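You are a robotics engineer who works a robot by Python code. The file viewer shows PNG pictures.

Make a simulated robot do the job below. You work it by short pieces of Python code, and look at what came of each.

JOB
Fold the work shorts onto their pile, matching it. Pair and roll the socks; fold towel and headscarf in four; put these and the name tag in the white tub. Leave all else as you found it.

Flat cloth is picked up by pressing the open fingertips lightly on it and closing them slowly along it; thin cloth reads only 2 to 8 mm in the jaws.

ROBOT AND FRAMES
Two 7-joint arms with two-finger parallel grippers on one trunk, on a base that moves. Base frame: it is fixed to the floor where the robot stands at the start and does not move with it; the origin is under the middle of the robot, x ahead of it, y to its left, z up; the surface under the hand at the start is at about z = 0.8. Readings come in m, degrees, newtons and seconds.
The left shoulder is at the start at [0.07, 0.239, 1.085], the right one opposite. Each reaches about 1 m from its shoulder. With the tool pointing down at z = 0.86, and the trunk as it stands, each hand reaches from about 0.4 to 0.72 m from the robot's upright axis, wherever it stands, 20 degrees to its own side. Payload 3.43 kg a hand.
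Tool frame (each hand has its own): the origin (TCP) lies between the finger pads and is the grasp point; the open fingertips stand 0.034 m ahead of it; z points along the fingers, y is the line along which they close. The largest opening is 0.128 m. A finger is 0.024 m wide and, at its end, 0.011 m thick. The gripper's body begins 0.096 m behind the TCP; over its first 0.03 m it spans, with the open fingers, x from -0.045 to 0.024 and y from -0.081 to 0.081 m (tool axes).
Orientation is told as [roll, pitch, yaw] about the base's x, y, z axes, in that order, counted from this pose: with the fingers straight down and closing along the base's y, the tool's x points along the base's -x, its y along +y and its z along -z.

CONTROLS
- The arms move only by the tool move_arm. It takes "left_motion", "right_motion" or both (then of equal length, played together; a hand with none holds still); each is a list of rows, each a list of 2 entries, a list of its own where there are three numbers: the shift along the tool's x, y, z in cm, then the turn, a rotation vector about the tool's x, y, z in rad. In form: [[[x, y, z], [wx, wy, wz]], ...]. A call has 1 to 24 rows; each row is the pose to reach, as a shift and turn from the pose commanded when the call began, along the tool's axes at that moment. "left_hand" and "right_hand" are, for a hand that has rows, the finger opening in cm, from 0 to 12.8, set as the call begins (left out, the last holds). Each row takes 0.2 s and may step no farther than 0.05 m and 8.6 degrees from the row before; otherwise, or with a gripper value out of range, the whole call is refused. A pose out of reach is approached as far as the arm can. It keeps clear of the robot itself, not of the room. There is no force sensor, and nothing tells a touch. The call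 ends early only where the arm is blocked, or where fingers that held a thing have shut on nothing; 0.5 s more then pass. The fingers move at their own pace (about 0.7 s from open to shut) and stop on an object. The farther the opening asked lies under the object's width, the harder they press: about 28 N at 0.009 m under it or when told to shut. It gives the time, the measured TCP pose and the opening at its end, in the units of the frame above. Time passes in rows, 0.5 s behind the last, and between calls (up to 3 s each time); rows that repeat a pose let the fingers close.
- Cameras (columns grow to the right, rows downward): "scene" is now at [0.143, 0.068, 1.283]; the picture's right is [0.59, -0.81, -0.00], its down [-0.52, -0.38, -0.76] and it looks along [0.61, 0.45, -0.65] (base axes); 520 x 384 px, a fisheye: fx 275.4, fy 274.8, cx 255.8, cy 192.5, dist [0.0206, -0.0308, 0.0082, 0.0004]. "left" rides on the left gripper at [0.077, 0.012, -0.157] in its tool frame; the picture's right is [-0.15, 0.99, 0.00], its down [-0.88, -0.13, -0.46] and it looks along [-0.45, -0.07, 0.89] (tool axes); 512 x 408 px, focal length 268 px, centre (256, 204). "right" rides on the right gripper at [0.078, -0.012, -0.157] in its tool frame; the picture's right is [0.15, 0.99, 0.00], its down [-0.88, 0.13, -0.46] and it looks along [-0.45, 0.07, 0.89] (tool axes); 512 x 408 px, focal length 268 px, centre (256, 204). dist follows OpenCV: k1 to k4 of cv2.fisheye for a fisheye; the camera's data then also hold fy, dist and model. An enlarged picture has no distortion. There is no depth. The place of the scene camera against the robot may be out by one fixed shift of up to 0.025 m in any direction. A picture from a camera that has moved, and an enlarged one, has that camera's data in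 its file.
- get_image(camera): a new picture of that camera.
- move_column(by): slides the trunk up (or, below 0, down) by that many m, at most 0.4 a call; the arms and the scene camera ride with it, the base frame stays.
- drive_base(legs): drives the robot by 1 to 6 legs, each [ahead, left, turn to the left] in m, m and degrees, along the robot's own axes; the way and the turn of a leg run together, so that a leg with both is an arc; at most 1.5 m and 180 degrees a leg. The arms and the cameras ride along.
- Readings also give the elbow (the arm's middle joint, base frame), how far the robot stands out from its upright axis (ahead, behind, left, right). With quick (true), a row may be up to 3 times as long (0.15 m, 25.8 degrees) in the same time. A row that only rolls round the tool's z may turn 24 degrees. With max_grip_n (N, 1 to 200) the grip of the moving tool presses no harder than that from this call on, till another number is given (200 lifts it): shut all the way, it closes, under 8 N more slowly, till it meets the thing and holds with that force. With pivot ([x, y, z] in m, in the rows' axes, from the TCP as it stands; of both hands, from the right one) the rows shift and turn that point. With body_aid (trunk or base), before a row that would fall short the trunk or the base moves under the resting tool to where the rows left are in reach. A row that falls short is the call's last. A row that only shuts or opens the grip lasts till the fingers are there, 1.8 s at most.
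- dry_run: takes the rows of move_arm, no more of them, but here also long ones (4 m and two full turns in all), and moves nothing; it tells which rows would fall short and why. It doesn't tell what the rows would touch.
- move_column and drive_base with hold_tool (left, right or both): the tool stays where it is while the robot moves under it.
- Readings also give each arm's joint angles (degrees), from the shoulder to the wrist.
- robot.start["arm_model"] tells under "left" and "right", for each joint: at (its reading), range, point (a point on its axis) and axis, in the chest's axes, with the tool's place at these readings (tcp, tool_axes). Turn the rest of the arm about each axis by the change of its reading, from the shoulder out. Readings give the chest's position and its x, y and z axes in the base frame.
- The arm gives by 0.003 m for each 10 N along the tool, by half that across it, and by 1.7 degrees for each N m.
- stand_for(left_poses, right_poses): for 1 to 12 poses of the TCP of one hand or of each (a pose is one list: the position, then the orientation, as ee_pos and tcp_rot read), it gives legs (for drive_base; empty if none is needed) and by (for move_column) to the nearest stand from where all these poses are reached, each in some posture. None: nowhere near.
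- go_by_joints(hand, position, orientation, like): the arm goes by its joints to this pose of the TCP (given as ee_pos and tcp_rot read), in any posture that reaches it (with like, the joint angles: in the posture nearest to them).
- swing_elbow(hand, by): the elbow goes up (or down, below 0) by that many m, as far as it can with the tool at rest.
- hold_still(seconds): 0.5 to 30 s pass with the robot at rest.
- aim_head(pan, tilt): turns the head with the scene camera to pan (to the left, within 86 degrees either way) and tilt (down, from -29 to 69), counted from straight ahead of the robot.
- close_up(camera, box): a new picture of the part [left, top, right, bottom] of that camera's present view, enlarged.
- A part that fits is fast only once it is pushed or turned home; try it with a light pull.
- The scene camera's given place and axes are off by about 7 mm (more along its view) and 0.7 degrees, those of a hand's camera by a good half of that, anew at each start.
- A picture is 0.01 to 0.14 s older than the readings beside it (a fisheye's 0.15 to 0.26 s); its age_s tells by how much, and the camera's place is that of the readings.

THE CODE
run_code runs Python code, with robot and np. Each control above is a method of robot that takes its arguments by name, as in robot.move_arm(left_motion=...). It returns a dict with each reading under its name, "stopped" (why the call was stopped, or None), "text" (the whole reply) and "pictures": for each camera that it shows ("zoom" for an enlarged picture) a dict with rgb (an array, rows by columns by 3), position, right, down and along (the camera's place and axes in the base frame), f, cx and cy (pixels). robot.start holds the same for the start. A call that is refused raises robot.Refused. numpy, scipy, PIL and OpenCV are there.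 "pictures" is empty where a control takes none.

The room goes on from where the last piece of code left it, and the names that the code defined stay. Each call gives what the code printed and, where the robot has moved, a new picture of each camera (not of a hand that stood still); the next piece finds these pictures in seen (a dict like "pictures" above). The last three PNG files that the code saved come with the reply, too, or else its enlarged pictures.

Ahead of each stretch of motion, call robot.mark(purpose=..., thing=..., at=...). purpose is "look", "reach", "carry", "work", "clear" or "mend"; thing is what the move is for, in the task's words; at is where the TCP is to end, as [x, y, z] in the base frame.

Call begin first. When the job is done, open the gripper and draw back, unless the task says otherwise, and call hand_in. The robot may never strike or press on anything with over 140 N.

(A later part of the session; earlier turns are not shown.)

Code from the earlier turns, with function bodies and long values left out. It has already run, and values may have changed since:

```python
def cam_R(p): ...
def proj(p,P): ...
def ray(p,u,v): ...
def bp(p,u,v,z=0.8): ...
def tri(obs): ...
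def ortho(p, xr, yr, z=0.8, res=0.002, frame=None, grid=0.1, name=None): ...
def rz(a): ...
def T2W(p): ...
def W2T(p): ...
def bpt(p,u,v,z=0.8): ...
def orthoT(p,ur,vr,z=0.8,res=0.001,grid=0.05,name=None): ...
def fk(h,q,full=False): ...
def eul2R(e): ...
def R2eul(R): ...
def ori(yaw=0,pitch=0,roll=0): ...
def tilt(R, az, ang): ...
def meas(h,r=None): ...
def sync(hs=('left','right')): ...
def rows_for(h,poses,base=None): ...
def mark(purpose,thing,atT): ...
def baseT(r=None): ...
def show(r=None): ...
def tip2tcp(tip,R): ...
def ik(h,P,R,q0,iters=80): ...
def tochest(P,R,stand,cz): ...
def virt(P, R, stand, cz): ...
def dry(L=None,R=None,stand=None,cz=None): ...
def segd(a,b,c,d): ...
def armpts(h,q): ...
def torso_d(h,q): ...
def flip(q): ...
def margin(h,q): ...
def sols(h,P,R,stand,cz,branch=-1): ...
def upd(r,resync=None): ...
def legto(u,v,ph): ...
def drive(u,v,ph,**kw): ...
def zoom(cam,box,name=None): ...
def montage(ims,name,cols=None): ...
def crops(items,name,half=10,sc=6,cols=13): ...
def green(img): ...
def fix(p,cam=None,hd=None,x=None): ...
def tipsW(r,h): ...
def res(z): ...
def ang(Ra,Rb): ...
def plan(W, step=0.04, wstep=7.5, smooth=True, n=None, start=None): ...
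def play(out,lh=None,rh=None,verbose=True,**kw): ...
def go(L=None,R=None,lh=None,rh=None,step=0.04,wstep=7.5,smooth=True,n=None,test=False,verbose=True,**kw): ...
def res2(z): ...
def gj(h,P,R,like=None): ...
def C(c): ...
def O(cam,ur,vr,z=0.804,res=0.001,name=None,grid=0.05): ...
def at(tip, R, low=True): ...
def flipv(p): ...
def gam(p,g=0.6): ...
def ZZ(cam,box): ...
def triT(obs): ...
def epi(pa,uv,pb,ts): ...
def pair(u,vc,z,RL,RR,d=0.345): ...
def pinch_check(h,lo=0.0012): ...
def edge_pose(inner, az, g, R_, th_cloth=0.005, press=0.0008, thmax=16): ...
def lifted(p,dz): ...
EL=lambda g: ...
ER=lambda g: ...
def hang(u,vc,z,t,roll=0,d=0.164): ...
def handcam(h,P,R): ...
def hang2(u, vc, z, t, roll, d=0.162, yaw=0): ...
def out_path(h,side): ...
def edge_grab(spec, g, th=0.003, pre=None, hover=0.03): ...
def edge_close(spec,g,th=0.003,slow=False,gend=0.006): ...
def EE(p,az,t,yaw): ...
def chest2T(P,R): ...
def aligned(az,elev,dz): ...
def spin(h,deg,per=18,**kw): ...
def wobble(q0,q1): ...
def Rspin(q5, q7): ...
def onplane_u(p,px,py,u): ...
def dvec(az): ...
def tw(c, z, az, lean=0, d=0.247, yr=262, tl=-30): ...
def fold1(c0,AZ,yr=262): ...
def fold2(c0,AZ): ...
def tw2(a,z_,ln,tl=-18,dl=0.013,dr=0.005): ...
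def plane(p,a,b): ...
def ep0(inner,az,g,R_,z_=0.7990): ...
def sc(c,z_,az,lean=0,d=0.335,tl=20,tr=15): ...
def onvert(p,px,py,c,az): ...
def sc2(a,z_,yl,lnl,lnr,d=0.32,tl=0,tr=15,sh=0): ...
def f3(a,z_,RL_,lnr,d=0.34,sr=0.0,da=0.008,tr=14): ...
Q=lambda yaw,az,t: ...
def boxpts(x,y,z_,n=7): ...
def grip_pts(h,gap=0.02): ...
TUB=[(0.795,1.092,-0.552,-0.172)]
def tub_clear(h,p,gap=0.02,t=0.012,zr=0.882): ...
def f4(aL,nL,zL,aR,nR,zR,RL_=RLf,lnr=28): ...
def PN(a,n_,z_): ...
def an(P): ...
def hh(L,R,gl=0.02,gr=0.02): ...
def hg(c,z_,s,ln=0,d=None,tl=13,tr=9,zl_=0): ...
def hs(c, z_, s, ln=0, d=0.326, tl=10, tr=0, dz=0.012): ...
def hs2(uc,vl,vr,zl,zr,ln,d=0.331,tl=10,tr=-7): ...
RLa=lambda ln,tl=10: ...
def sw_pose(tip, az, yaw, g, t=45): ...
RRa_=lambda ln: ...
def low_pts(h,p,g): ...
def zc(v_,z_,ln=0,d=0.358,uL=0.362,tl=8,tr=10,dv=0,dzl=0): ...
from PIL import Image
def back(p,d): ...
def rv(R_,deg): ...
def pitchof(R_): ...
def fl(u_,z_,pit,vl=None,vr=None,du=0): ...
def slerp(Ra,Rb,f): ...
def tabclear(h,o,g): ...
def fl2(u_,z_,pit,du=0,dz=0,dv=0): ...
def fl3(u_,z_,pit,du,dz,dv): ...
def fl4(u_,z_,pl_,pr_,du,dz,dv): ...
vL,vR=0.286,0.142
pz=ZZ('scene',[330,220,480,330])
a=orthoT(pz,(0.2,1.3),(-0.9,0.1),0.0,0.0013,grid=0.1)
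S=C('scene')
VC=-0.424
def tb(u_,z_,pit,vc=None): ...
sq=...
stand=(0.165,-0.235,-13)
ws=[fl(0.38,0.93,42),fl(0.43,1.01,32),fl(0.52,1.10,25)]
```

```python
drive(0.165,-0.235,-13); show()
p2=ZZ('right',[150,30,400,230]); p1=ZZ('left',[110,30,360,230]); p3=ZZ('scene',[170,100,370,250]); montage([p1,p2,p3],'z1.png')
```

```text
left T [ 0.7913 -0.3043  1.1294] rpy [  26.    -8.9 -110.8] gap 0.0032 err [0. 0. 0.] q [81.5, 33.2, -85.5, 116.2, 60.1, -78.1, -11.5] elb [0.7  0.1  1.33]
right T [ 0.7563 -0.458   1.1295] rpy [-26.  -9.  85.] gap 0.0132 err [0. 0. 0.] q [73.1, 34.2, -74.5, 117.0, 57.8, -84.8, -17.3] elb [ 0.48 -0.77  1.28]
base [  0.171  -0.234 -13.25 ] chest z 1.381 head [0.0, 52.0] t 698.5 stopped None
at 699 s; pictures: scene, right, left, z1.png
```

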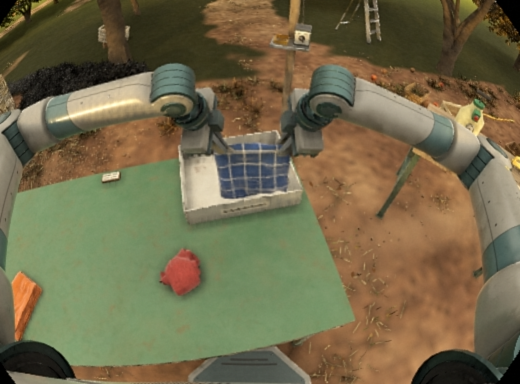

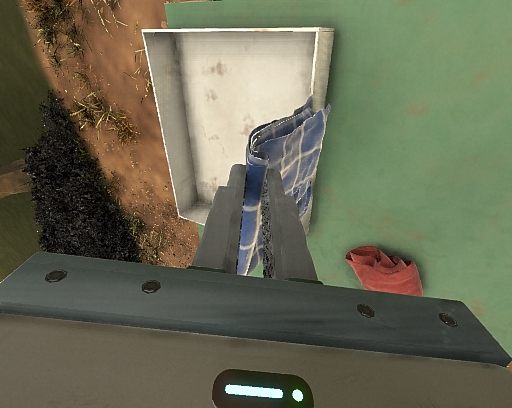

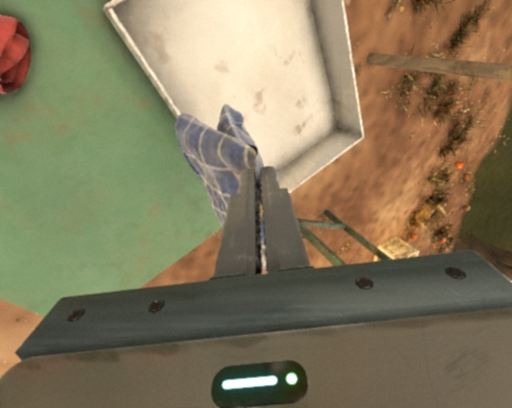

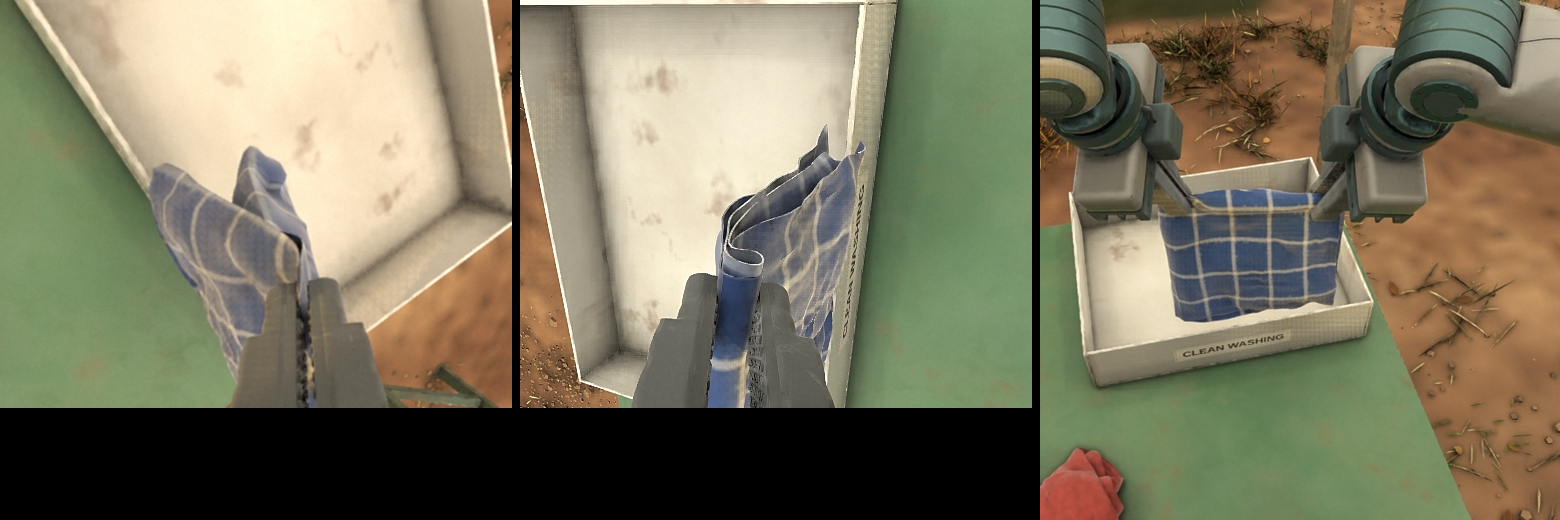

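```python
Rr_,Ll_=C('right'),C('left')
print('farR',triT([(Rr_,143,30),(Ll_,364,138),(p3,272,157)]))
print('nearR',triT([(Rr_,318,28),(p3,333,302)]),bpt(Rr_,318,28,0.88).round(4))
print('farL',triT([(Rr_,180,217),(p3,30,192)]),bpt(Rr_,180,217,0.88).round(4))
print('nearL',triT([(Ll_,105,7),(p3,47,353)]),bpt(Ll_,105,7,0.88).round(4))
print('floor farR',bpt(Rr_,177,33,0.805).round(4),bpt(Ll_,337,128,0.805).round(4))
print('low R near',triT([(p2,342,145),(p3,293,305)]),'low L near',triT([(p1,155,166),(p3,137,318)]))
print('low L far', [bpt(p1,250,147,z).round(3) for z in (0.915,0.925)],'low R far',[bpt(p2,306,124,z).round(3) for z in (0.915,0.925)])
print([ (meas(h)[0]+meas(h)[1][:,2]*0.034).round(3) for h in('left','right')])
```

```text
farR (array([ 1.0893, -0.5487,  0.8814]), 2.3)
nearR (array([ 0.7975, -0.5513,  0.8765]), 0.5) [ 0.7961 -0.5518  0.88  ]
farL (array([ 1.0877, -0.1715,  0.8795]), 1.8) [ 1.0833 -0.1742  0.88  ]
nearL (array([ 0.7945, -0.1772,  0.8823]), 1.1) [ 0.7949 -0.1782  0.88  ]
floor farR [ 1.0804 -0.5438  0.805 ] [ 1.0885 -0.5486  0.805 ]
low R near (array([ 0.7723, -0.4804,  0.9259]), 3.8) low L near (array([ 0.8022, -0.2953,  0.9146]), 5.9)
low L far [array([ 0.863, -0.322,  0.915]), array([ 0.86 , -0.318,  0.925])] low R far [array([ 0.801, -0.486,  0.915]), array([ 0.798, -0.488,  0.925])]
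[array([ 0.804, -0.314,  1.099]), array([ 0.772, -0.455,  1.099])]
at 699 s; pictures: none, as the robot has not moved
```

```python
TUB[0]=(0.795,1.088,-0.551,-0.174); VC=-0.428
s1=[(0.92,1.105,26),(1.015,1.075,28),(1.025,1.03,28),(1.042,0.997,28)]
s2=[(0.995,0.972,28),(0.945,0.93,27),(0.905,0.88,25),(0.882,0.846,22),(0.872,0.828,20)]
w1=[tb(*s) for s in s1]; w2=[tb(*s) for s in s2]
print([(tub_clear('left',w[0],0.004,0.004),tub_clear('right',w[1],0.014,0.004)) for w in w1+w2],(tub_clear('left',w2[-1][0],0.03,0.004),tub_clear('right',w2[-1][1],0.036,0.004)))
o1=plan({'left':[w[0] for w in w1],'right':[w[1] for w in w1]},0.03,6)
t_=dry(o1['left']+[w[0] for w in w2],o1['right']+[w[1] for w in w2]); print(len(o1['left']),t_[:300])
```

```text
[(0.242, 0.216), (0.201, 0.186), (0.156, 0.142), (0.119, 0.11), (0.121, 0.087), (0.119, 0.051), (0.069, 0.026), (0.039, 0.02), (0.023, 0.016)] (0.011, 0.008)
12 every row is in reach
at 699 s; pictures: scene
```

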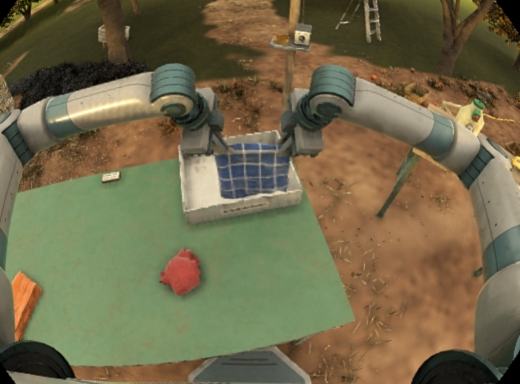

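```python
mark('carry','headscarf',w2[-1][0][0])
play(o1,verbose=False)
q1=ZZ('left',[110,30,360,230]); q2=ZZ('right',[150,30,400,230])
play({'left':[w[0] for w in w2],'right':[w[1] for w in w2]},quick=True)
p1=ZZ('left',[160,20,500,290]); p2=ZZ('right',[20,20,360,290]); p3=ZZ('scene',[170,110,320,240]); montage([q1,q2,p3,p1,p2],'z1.png',3)
```

```text
left T [ 0.8599 -0.3491  0.8598] rpy [ 21.1  -9.7 -97.2] gap 0.0032 err [-0.7  0.1  0.5] q [61.2, 18.5, -91.0, 78.1, 45.6, -59.6, -11.7] elb [0.67 0.01 1.18]
right T [ 0.8607 -0.507   0.8603] rpy [-21.   -9.4  97.5] gap 0.0132 err [ 0.1 -0.2  1. ] q [57.4, 24.1, -78.4, 69.3, 61.9, -54.3, -63.1] elb [ 0.49 -0.7   1.17]
base [  0.171  -0.234 -13.25 ] chest z 1.3809 head [0.0, 52.0] t 705.3 stopped None
at 705 s; pictures: scene, right, left, z1.png
```

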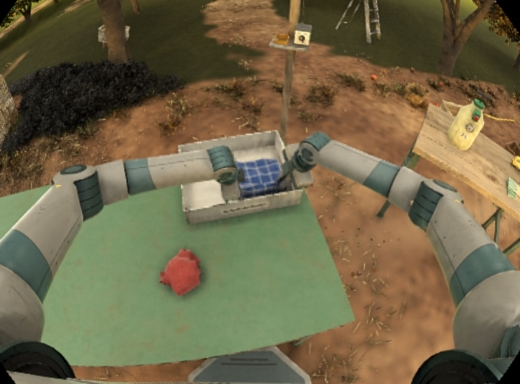

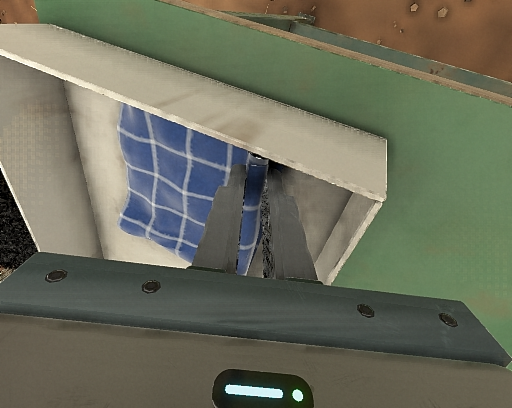

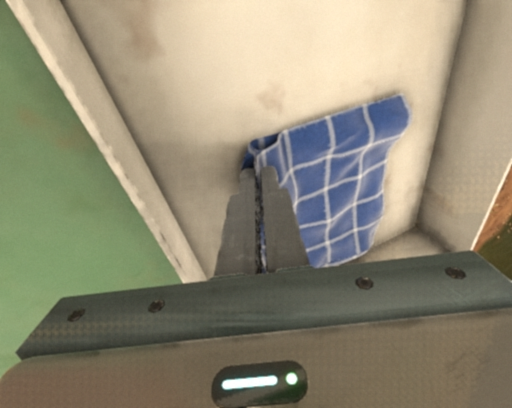

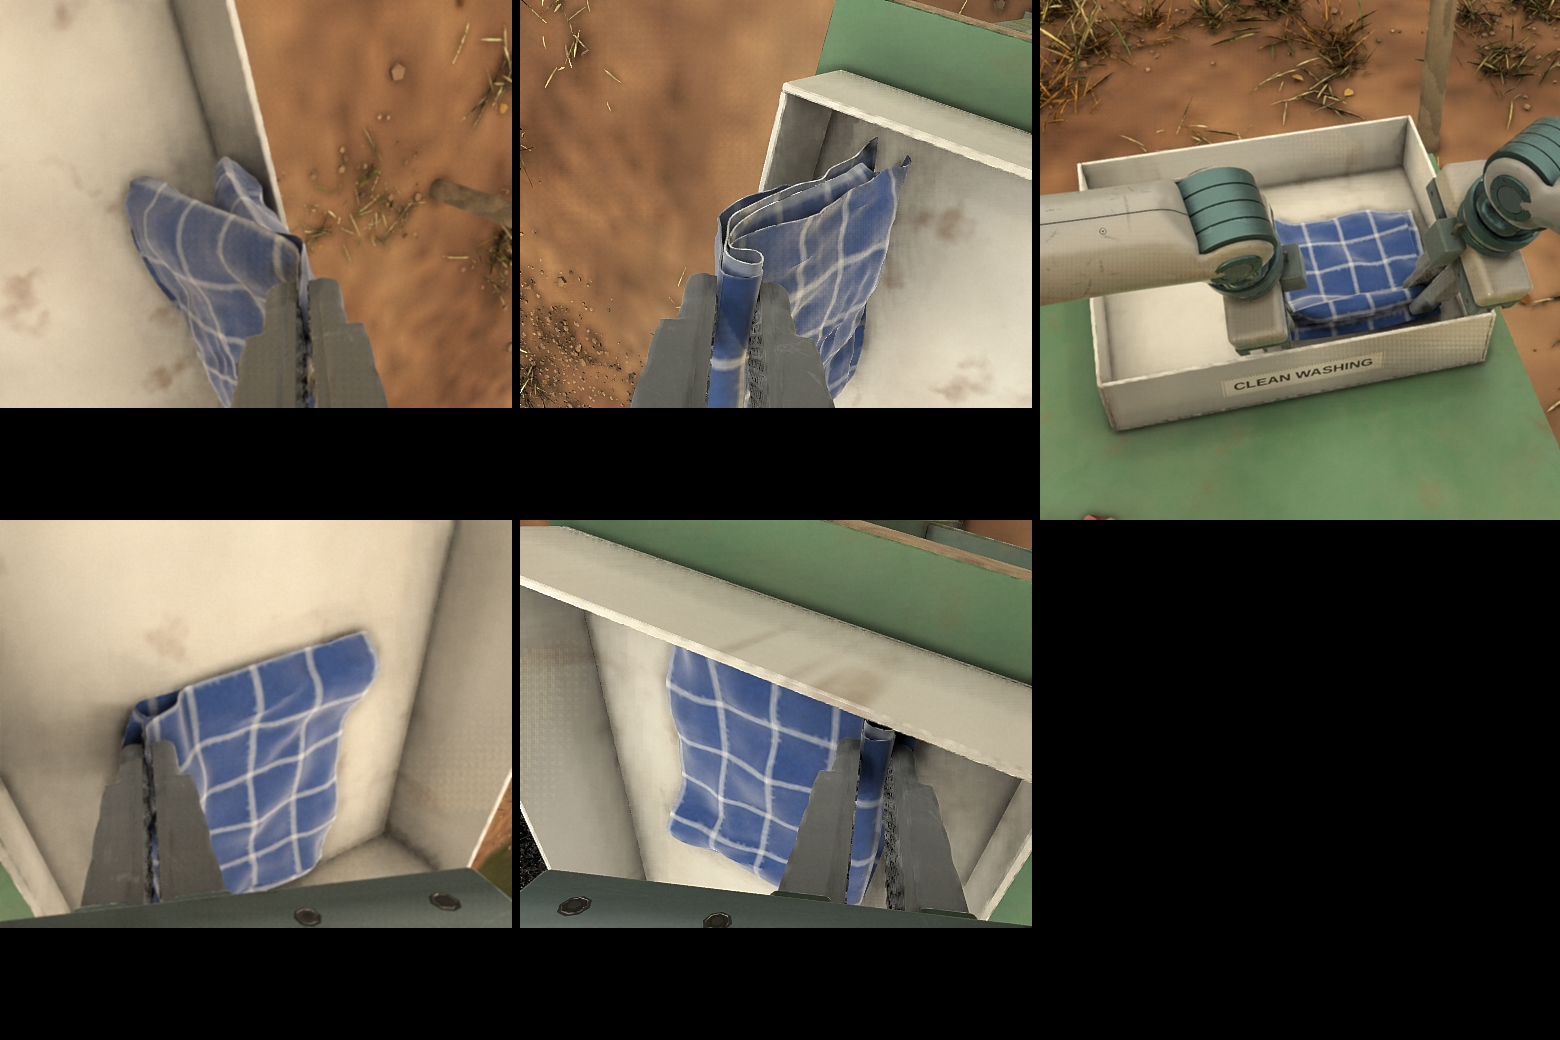

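```python
q1=ZZ('left',[230,70,430,200]); q3=ZZ('scene',[230,150,295,205]); q2=ZZ('right',[100,130,300,280])
a=orthoT(p1,(0.82,1.10),(-0.56,-0.28),0.812,0.0004,grid=0.02)
montage([Image.fromarray(q1['rgb']).resize((880,701)),Image.fromarray(q3['rgb']).resize((700,700))],'z1.png'); montage([a,q2],'z2.png')
```

```text
at 705 s; pictures: z1.png, z2.png
```

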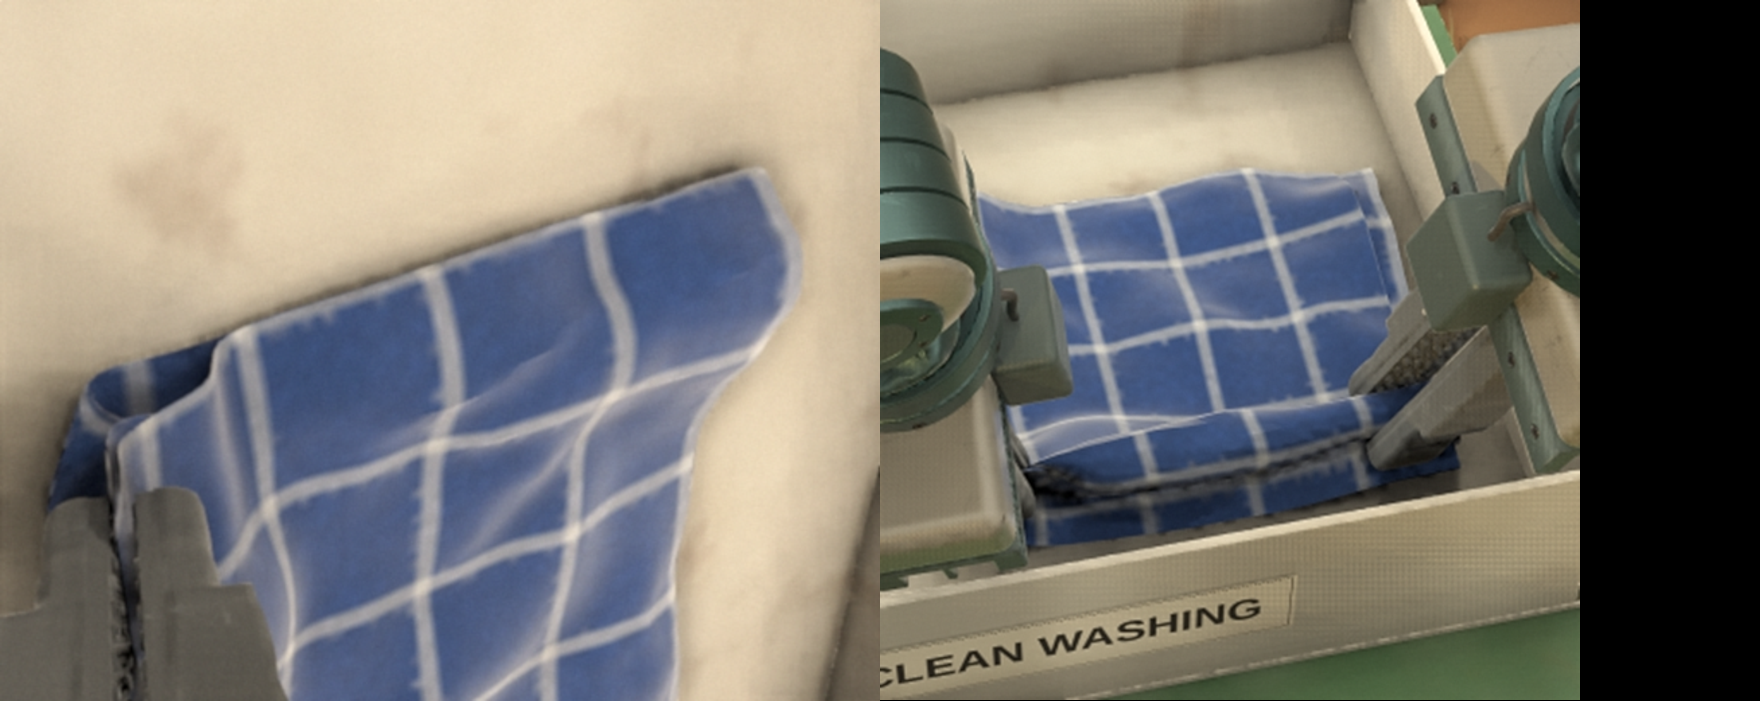

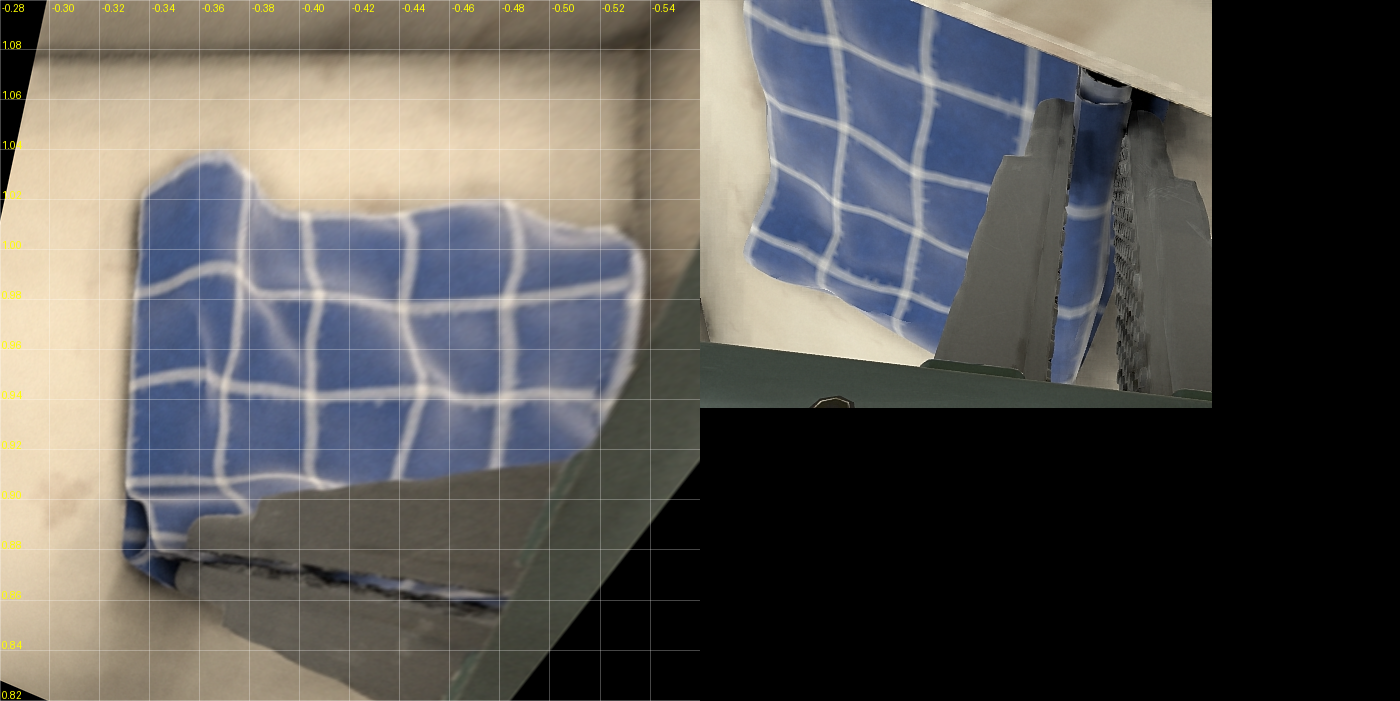

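```python
w=tb(0.849,0.822,9)
print((tub_clear('left',w[0],0.024,0.004),tub_clear('right',w[1],0.03,0.004)))
w2_=tb(0.85,0.826,7); w3_=tb(0.847,0.86,4); w4_=tb(0.84,0.93,4)
print([(tub_clear('left',x[0],0.024,0.004),tub_clear('right',x[1],0.03,0.004)) for x in(w2_,w3_,w4_)])
print(dry([x[0] for x in(w,w2_,w3_,w4_)],[x[1] for x in(w,w2_,w3_,w4_)])[:300])
```

```text
(0.005, 0.003)
[(0.008, 0.005), (0.01, 0.007), (0.048, 0.046)]
every row is in reach
at 705 s; pictures: scene
```

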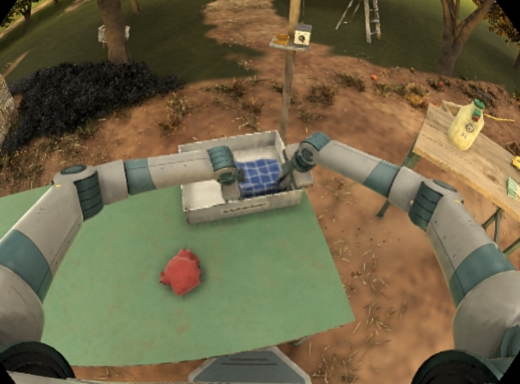

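```python
w=tb(0.851,0.821,5); w2_=tb(0.852,0.824,4); w3_=tb(0.850,0.86,2); w4_=tb(0.845,0.91,3)
mark('carry','headscarf',w[0][0])
go(L=[w[0]],R=[w[1]],step=0.012,wstep=5,verbose=False)
mark('clear','headscarf',w4_[0][0])
out=plan({'left':[w2_[0]+(0.0015,),w3_[0]+(0.014,),w4_[0]],'right':[w2_[1]+(0.0015,),w3_[1]+(0.014,),w4_[1]]},0.025)
play(out,lh=2.6,rh=3.2)
p1=ZZ('left',[160,20,500,290]); p2=ZZ('right',[20,20,360,290]); p3=ZZ('scene',[170,110,320,240]); montage([p1,p2,p3],'z1.png',3)
```

```text
left T [ 0.8423 -0.3492  0.9442] rpy [  3.6 -11.4 -94. ] gap 0.0262 err [-1.   0.   0.9] q [68.2, 19.3, -85.3, 77.9, 71.1, -71.1, -21.9] elb [0.69 0.01 1.23]
right T [ 0.8428 -0.5071  0.9441] rpy [ -3.8 -11.4  93.8] gap 0.0321 err [-0.4 -0.3  0.8] q [66.3, 22.2, -77.3, 66.9, 77.1, -75.8, -64.6] elb [ 0.52 -0.7   1.22]
base [  0.171  -0.234 -13.25 ] chest z 1.3807 head [0.0, 52.0] t 708.9 stopped None
at 709 s; pictures: scene, right, left, z1.png
```

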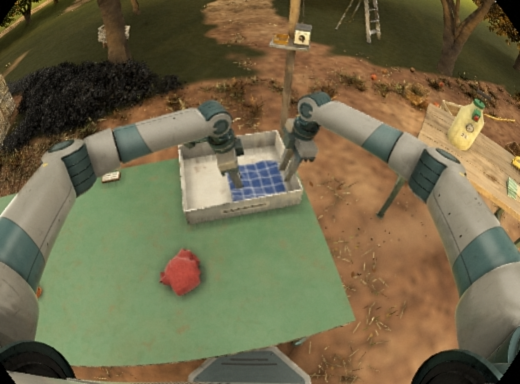

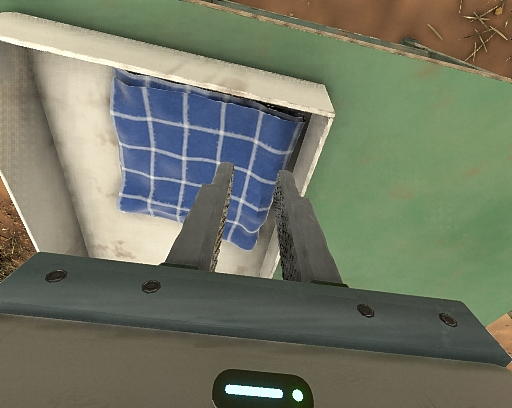

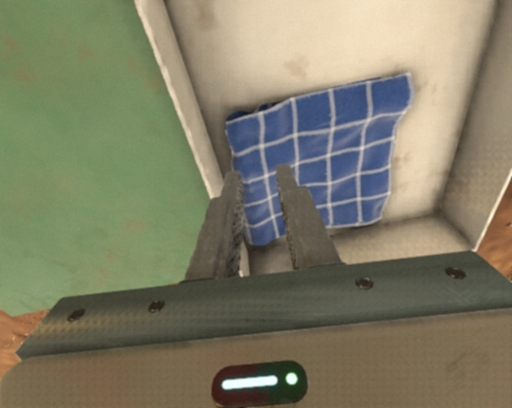

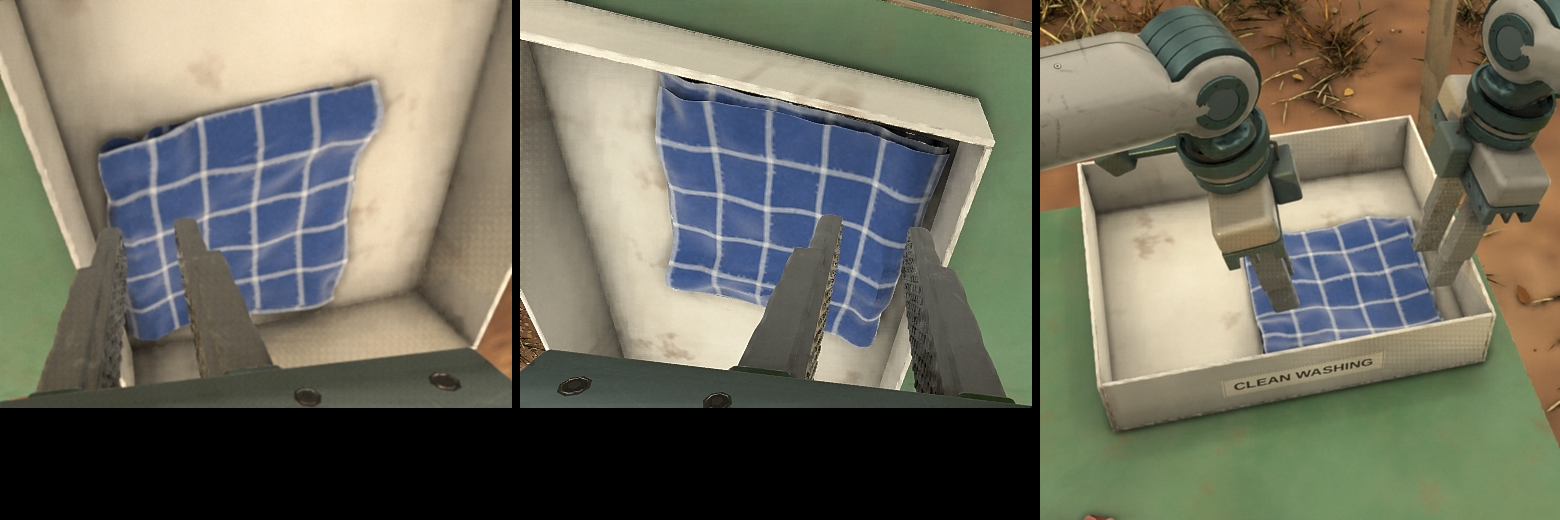

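```python
q1=ZZ('left',[215,75,325,150]); q1b=ZZ('left',[315,50,425,125]); q2=ZZ('right',[215,75,325,150]); q2b=ZZ('right',[100,50,210,125]); q3=ZZ('scene',[222,160,262,205])
montage([q1,q1b,q3,q2b,q2],'z1.png',3)
a=orthoT(p1,(0.79,1.09),(-0.56,-0.28),0.814,0.00045,grid=0.02); b=orthoT(p2,(0.79,1.09),(-0.56,-0.28),0.814,0.00045,grid=0.02); montage([a,b],'z2.png')
```

```text
at 709 s; pictures: z1.png, z2.png
```

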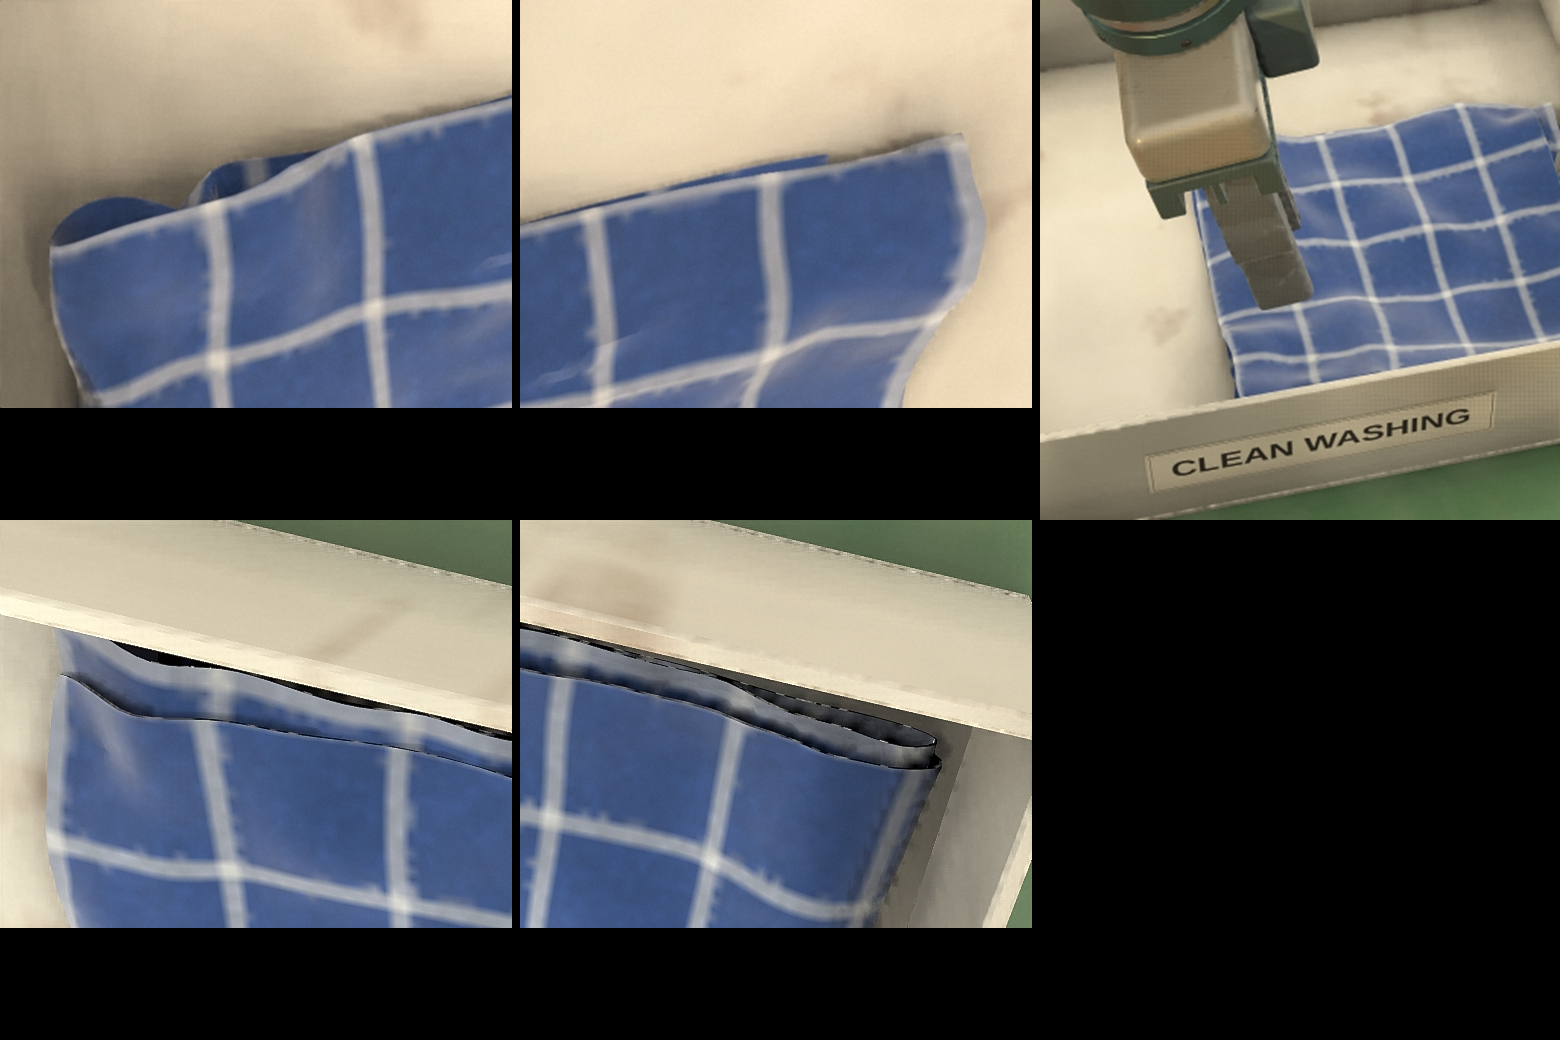

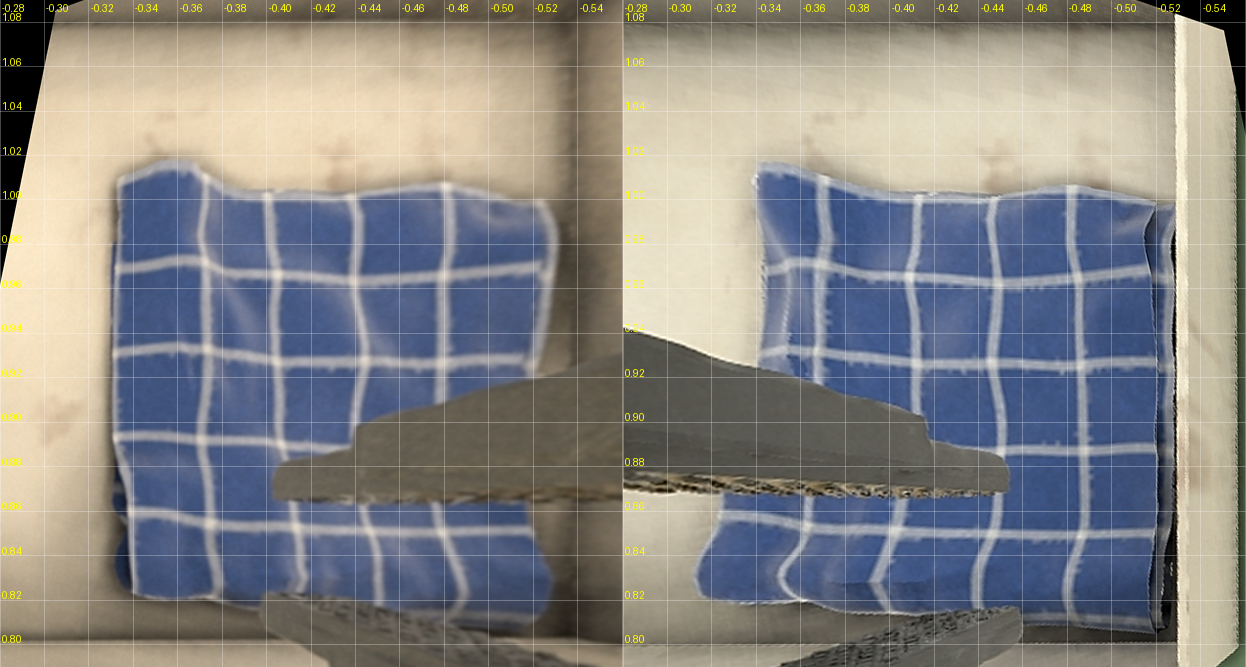

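```python
pk=ZZ('scene',[145,235,220,310]); pg=ZZ('scene',[90,158,130,196])
a=orthoT(pk,(0.53,0.75),(-0.25,-0.03),0.835,0.0004,grid=0.02); b=orthoT(pg,(1.0,1.12),(0.12,0.24),0.815,0.00022,grid=0.02)
montage([a,pk,b,pg],'z1.png',2)
```

```text
at 709 s; pictures: z1.png
```

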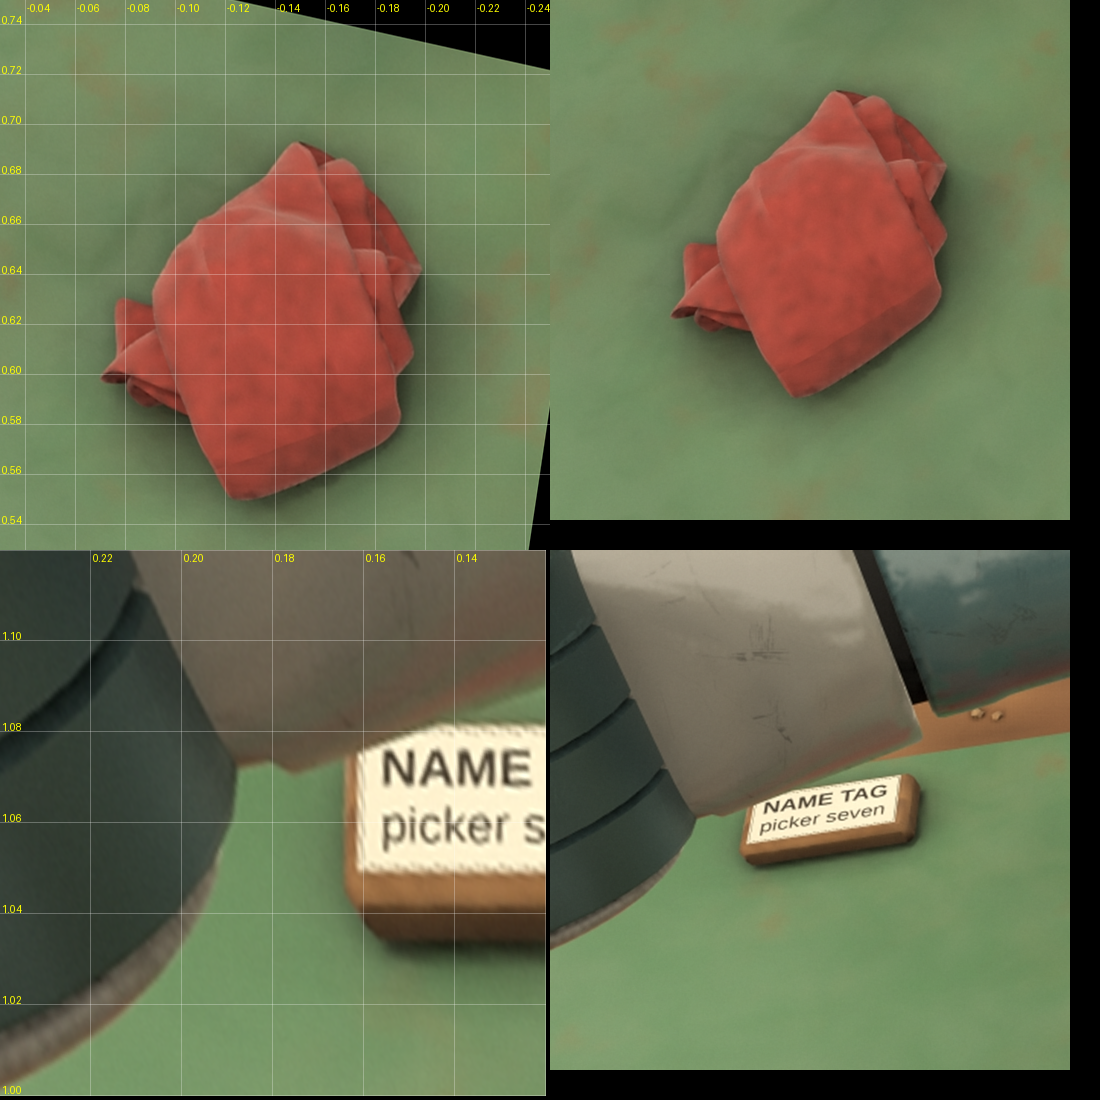

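```python
print('tag',[bpt(pg,x,y,0.814).round(3) for x,y in((192,303),(352,277),(366,225))],[bpt(pg,x,y,0.8005).round(3) for x,y in((200,316),(355,293))])
hv=at((0.618,-0.138,0.94),ori(113))
Rw=[at((0.78,-0.40,0.95),tilt(ori(100),90,5)),hv]
Lw=[at((0.78,-0.20,0.96),tilt(ori(-80),-90,10)),at((0.66,0.12,0.97),tilt(ori(-60),-90,8))]
out=plan({'left':Lw,'right':Rw},0.042,7.5)
print(min(hh(a,b,0.04,0.128) for a,b in zip(out['left'],out['right'])),min(tub_clear('right',p,0.128,0.004) for p in out['right']),dry(out['left'],out['right'])[:200])
mark('reach','socks',hv[0]); play(out,lh=3.8,rh=12.8)
p1=ZZ('left',[0,100,256,300]); p2=ZZ('right',[130,50,390,260]); montage([p1,p2],'z1.png')
```

```text
tag [array([1.045, 0.163, 0.814]), array([1.045, 0.088, 0.814]), array([1.08 , 0.084, 0.814])] [array([1.048, 0.166, 0.8  ]), array([1.047, 0.092, 0.8  ])]
0.057 0.044 every row is in reach
left T [0.6591 0.1261 1.0038] rpy [ -4.1  -7.  -60. ] gap 0.0382 err [-0.9  1.3  0.1] q [58.3, 86.6, -82.0, 123.6, 80.1, -65.2, -9.9] elb [0.44 0.39 1.36]
right T [ 0.6174 -0.137   0.9741] rpy [2.00e-01 1.00e-01 1.13e+02] gap 0.1281 err [-0.6  1.   0.1] q [64.9, -8.4, -91.3, 93.5, 65.3, -94.0, -24.5] elb [ 0.57 -0.47  1.2 ]
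base [  0.171  -0.234 -13.25 ] chest z 1.381 head [0.0, 52.0] t 712.8 stopped None
at 713 s; pictures: scene, right, left, z1.png
```

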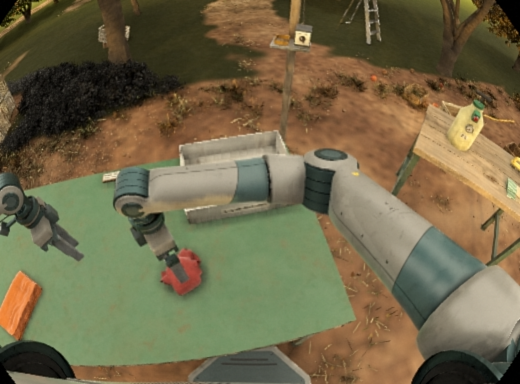

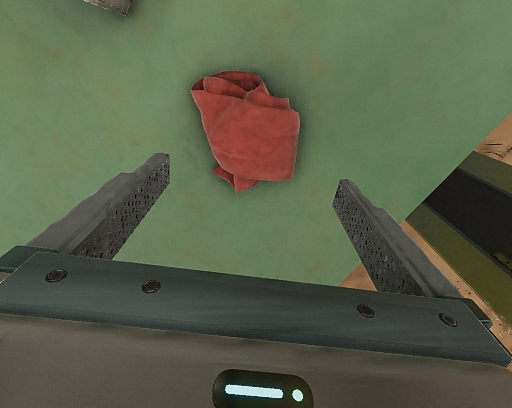

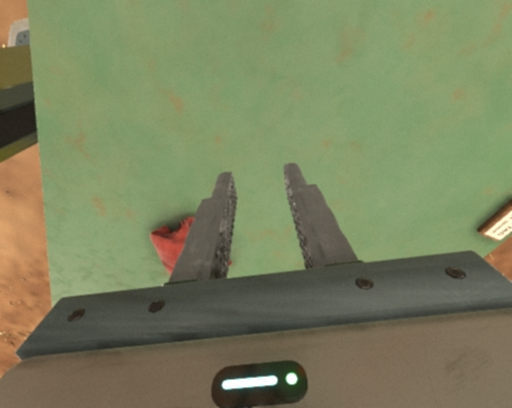

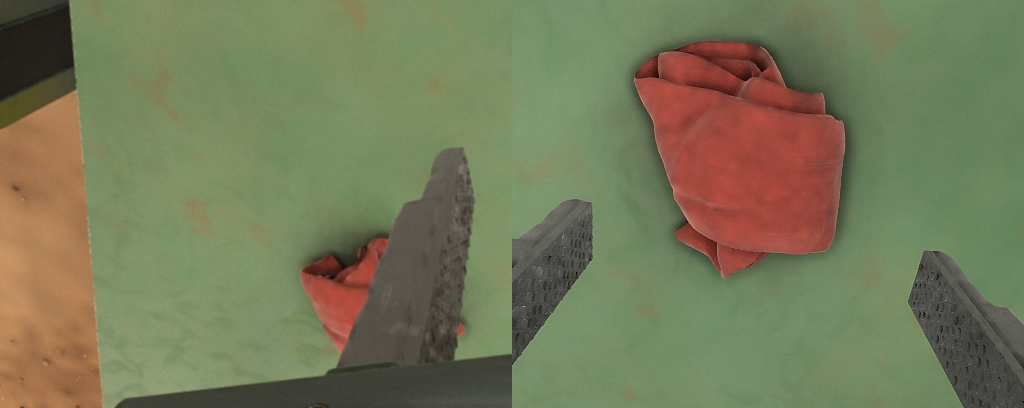

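```python
p2=ZZ('right',[175,58,325,198]); Image.fromarray(p2['rgb']).resize((1024,816)).save('z1.png')
a=orthoT(p2,(0.53,0.72),(-0.23,-0.04),0.83,0.0003,grid=0.02); a.save('z2.png')
```

```text
at 713 s; pictures: z1.png, z2.png
```

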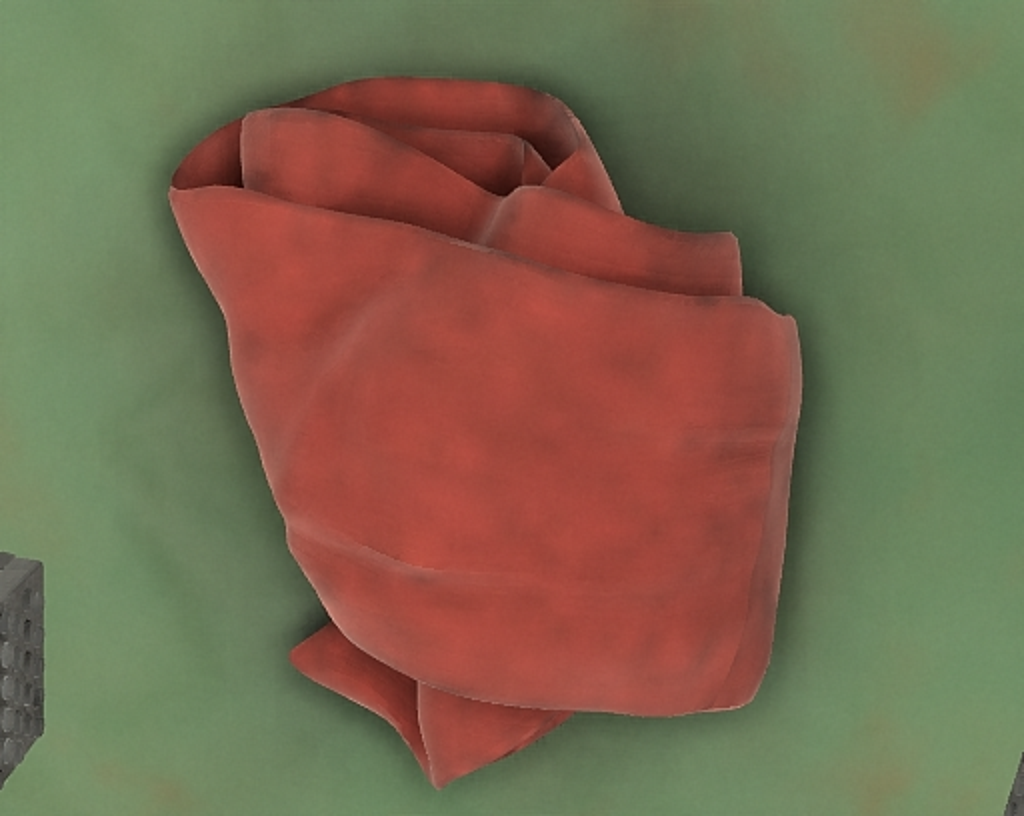

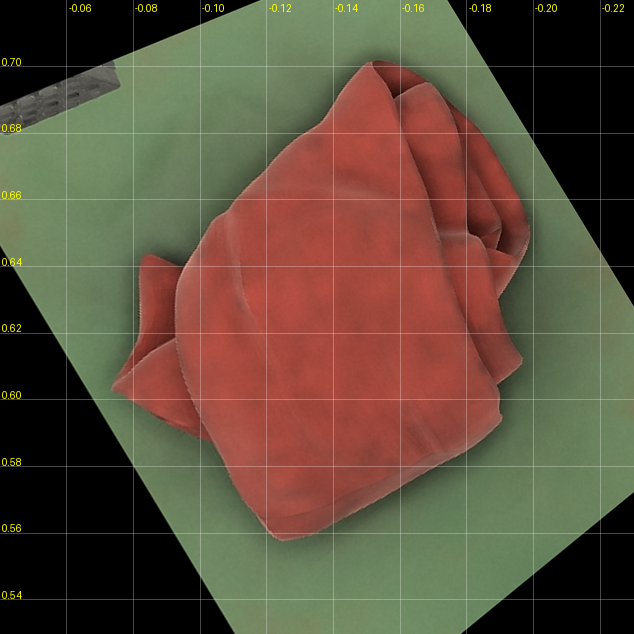

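```python
gp=at((0.624,-0.141,0.806),ori(123))
mark('reach','socks',gp[0])
go(R=[lifted(gp,0.06),gp+(0.018,)],step=0.03,verbose=False)
play({'right':[gp]},rh=0,max_grip_n=10)
p2=ZZ('right',[130,40,390,280]); p3=ZZ('scene',[135,220,230,315]); montage([p2,p3],'z1.png')
```

```text
left T [0.6589 0.1262 1.0038] rpy [ -4.1  -7.  -60. ] gap 0.0382 err [-1.1  1.5  0.1] q [58.3, 86.6, -82.0, 123.6, 80.1, -65.2, -9.9] elb [0.44 0.39 1.36]
right T [ 0.6236 -0.1416  0.84  ] rpy [  0.3   0.  123.2] gap 0.0483 err [-0.4 -0.6 -0. ] q [57.3, -8.9, -100.6, 80.0, 58.7, -80.6, -41.5] elb [ 0.55 -0.46  1.15]
base [  0.171  -0.234 -13.25 ] chest z 1.381 head [0.0, 52.0] t 720.9 stopped None
at 721 s; pictures: scene, right, z1.png
```

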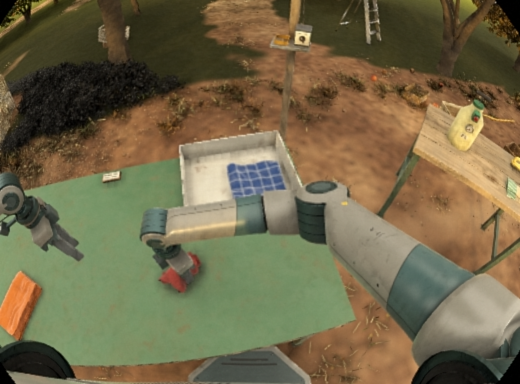

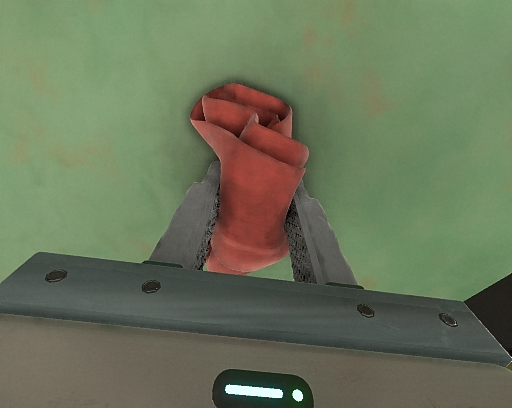

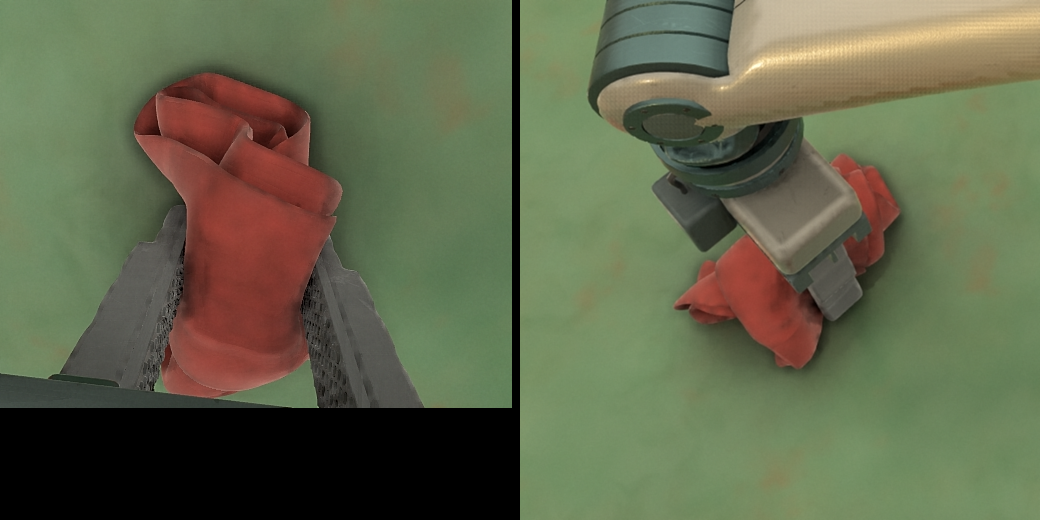

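```python
Rp=tilt(ori(92),0,5)
pl_=at((0.912,-0.432,0.821),Rp)
Rw=[lifted(gp,0.05)+(0.025,),at((0.67,-0.20,0.925),tilt(ori(116),0,2)),at((0.80,-0.34,0.935),tilt(ori(103),0,6)),at((0.90,-0.42,0.91),tilt(ori(94),0,7)),lifted(pl_,0.035),pl_+(0.014,)]
out=plan({'right':Rw},0.038,7.5); print(len(out['right']),dry(None,out['right'][:24])[:300],tub_clear('right',pl_,0.105,0.004))
mark('carry','socks',pl_[0]); play(out)
p2=ZZ('right',[60,0,450,300]); p3=ZZ('scene',[170,110,320,240]); montage([p2,p3],'z1.png')
```

```text
18 every row is in reach 0.031
left T [0.659  0.1261 1.0039] rpy [ -4.1  -7.  -60. ] gap 0.0382 err [-1.   1.4  0.2] q [58.2, 86.7, -82.1, 123.6, 80.0, -64.9, -10.0] elb [0.44 0.39 1.36]
right T [ 0.9092 -0.4317  0.8557] rpy [-5.2  0.3 92.2] gap 0.0206 err [0.2 0.3 0.8] q [65.1, -3.4, -82.8, 28.0, 68.4, -67.1, -71.6] elb [ 0.58 -0.51  1.21]
base [  0.171  -0.234 -13.25 ] chest z 1.382 head [0.0, 52.0] t 729.4 stopped None
at 730 s; pictures: scene, right, z1.png
```

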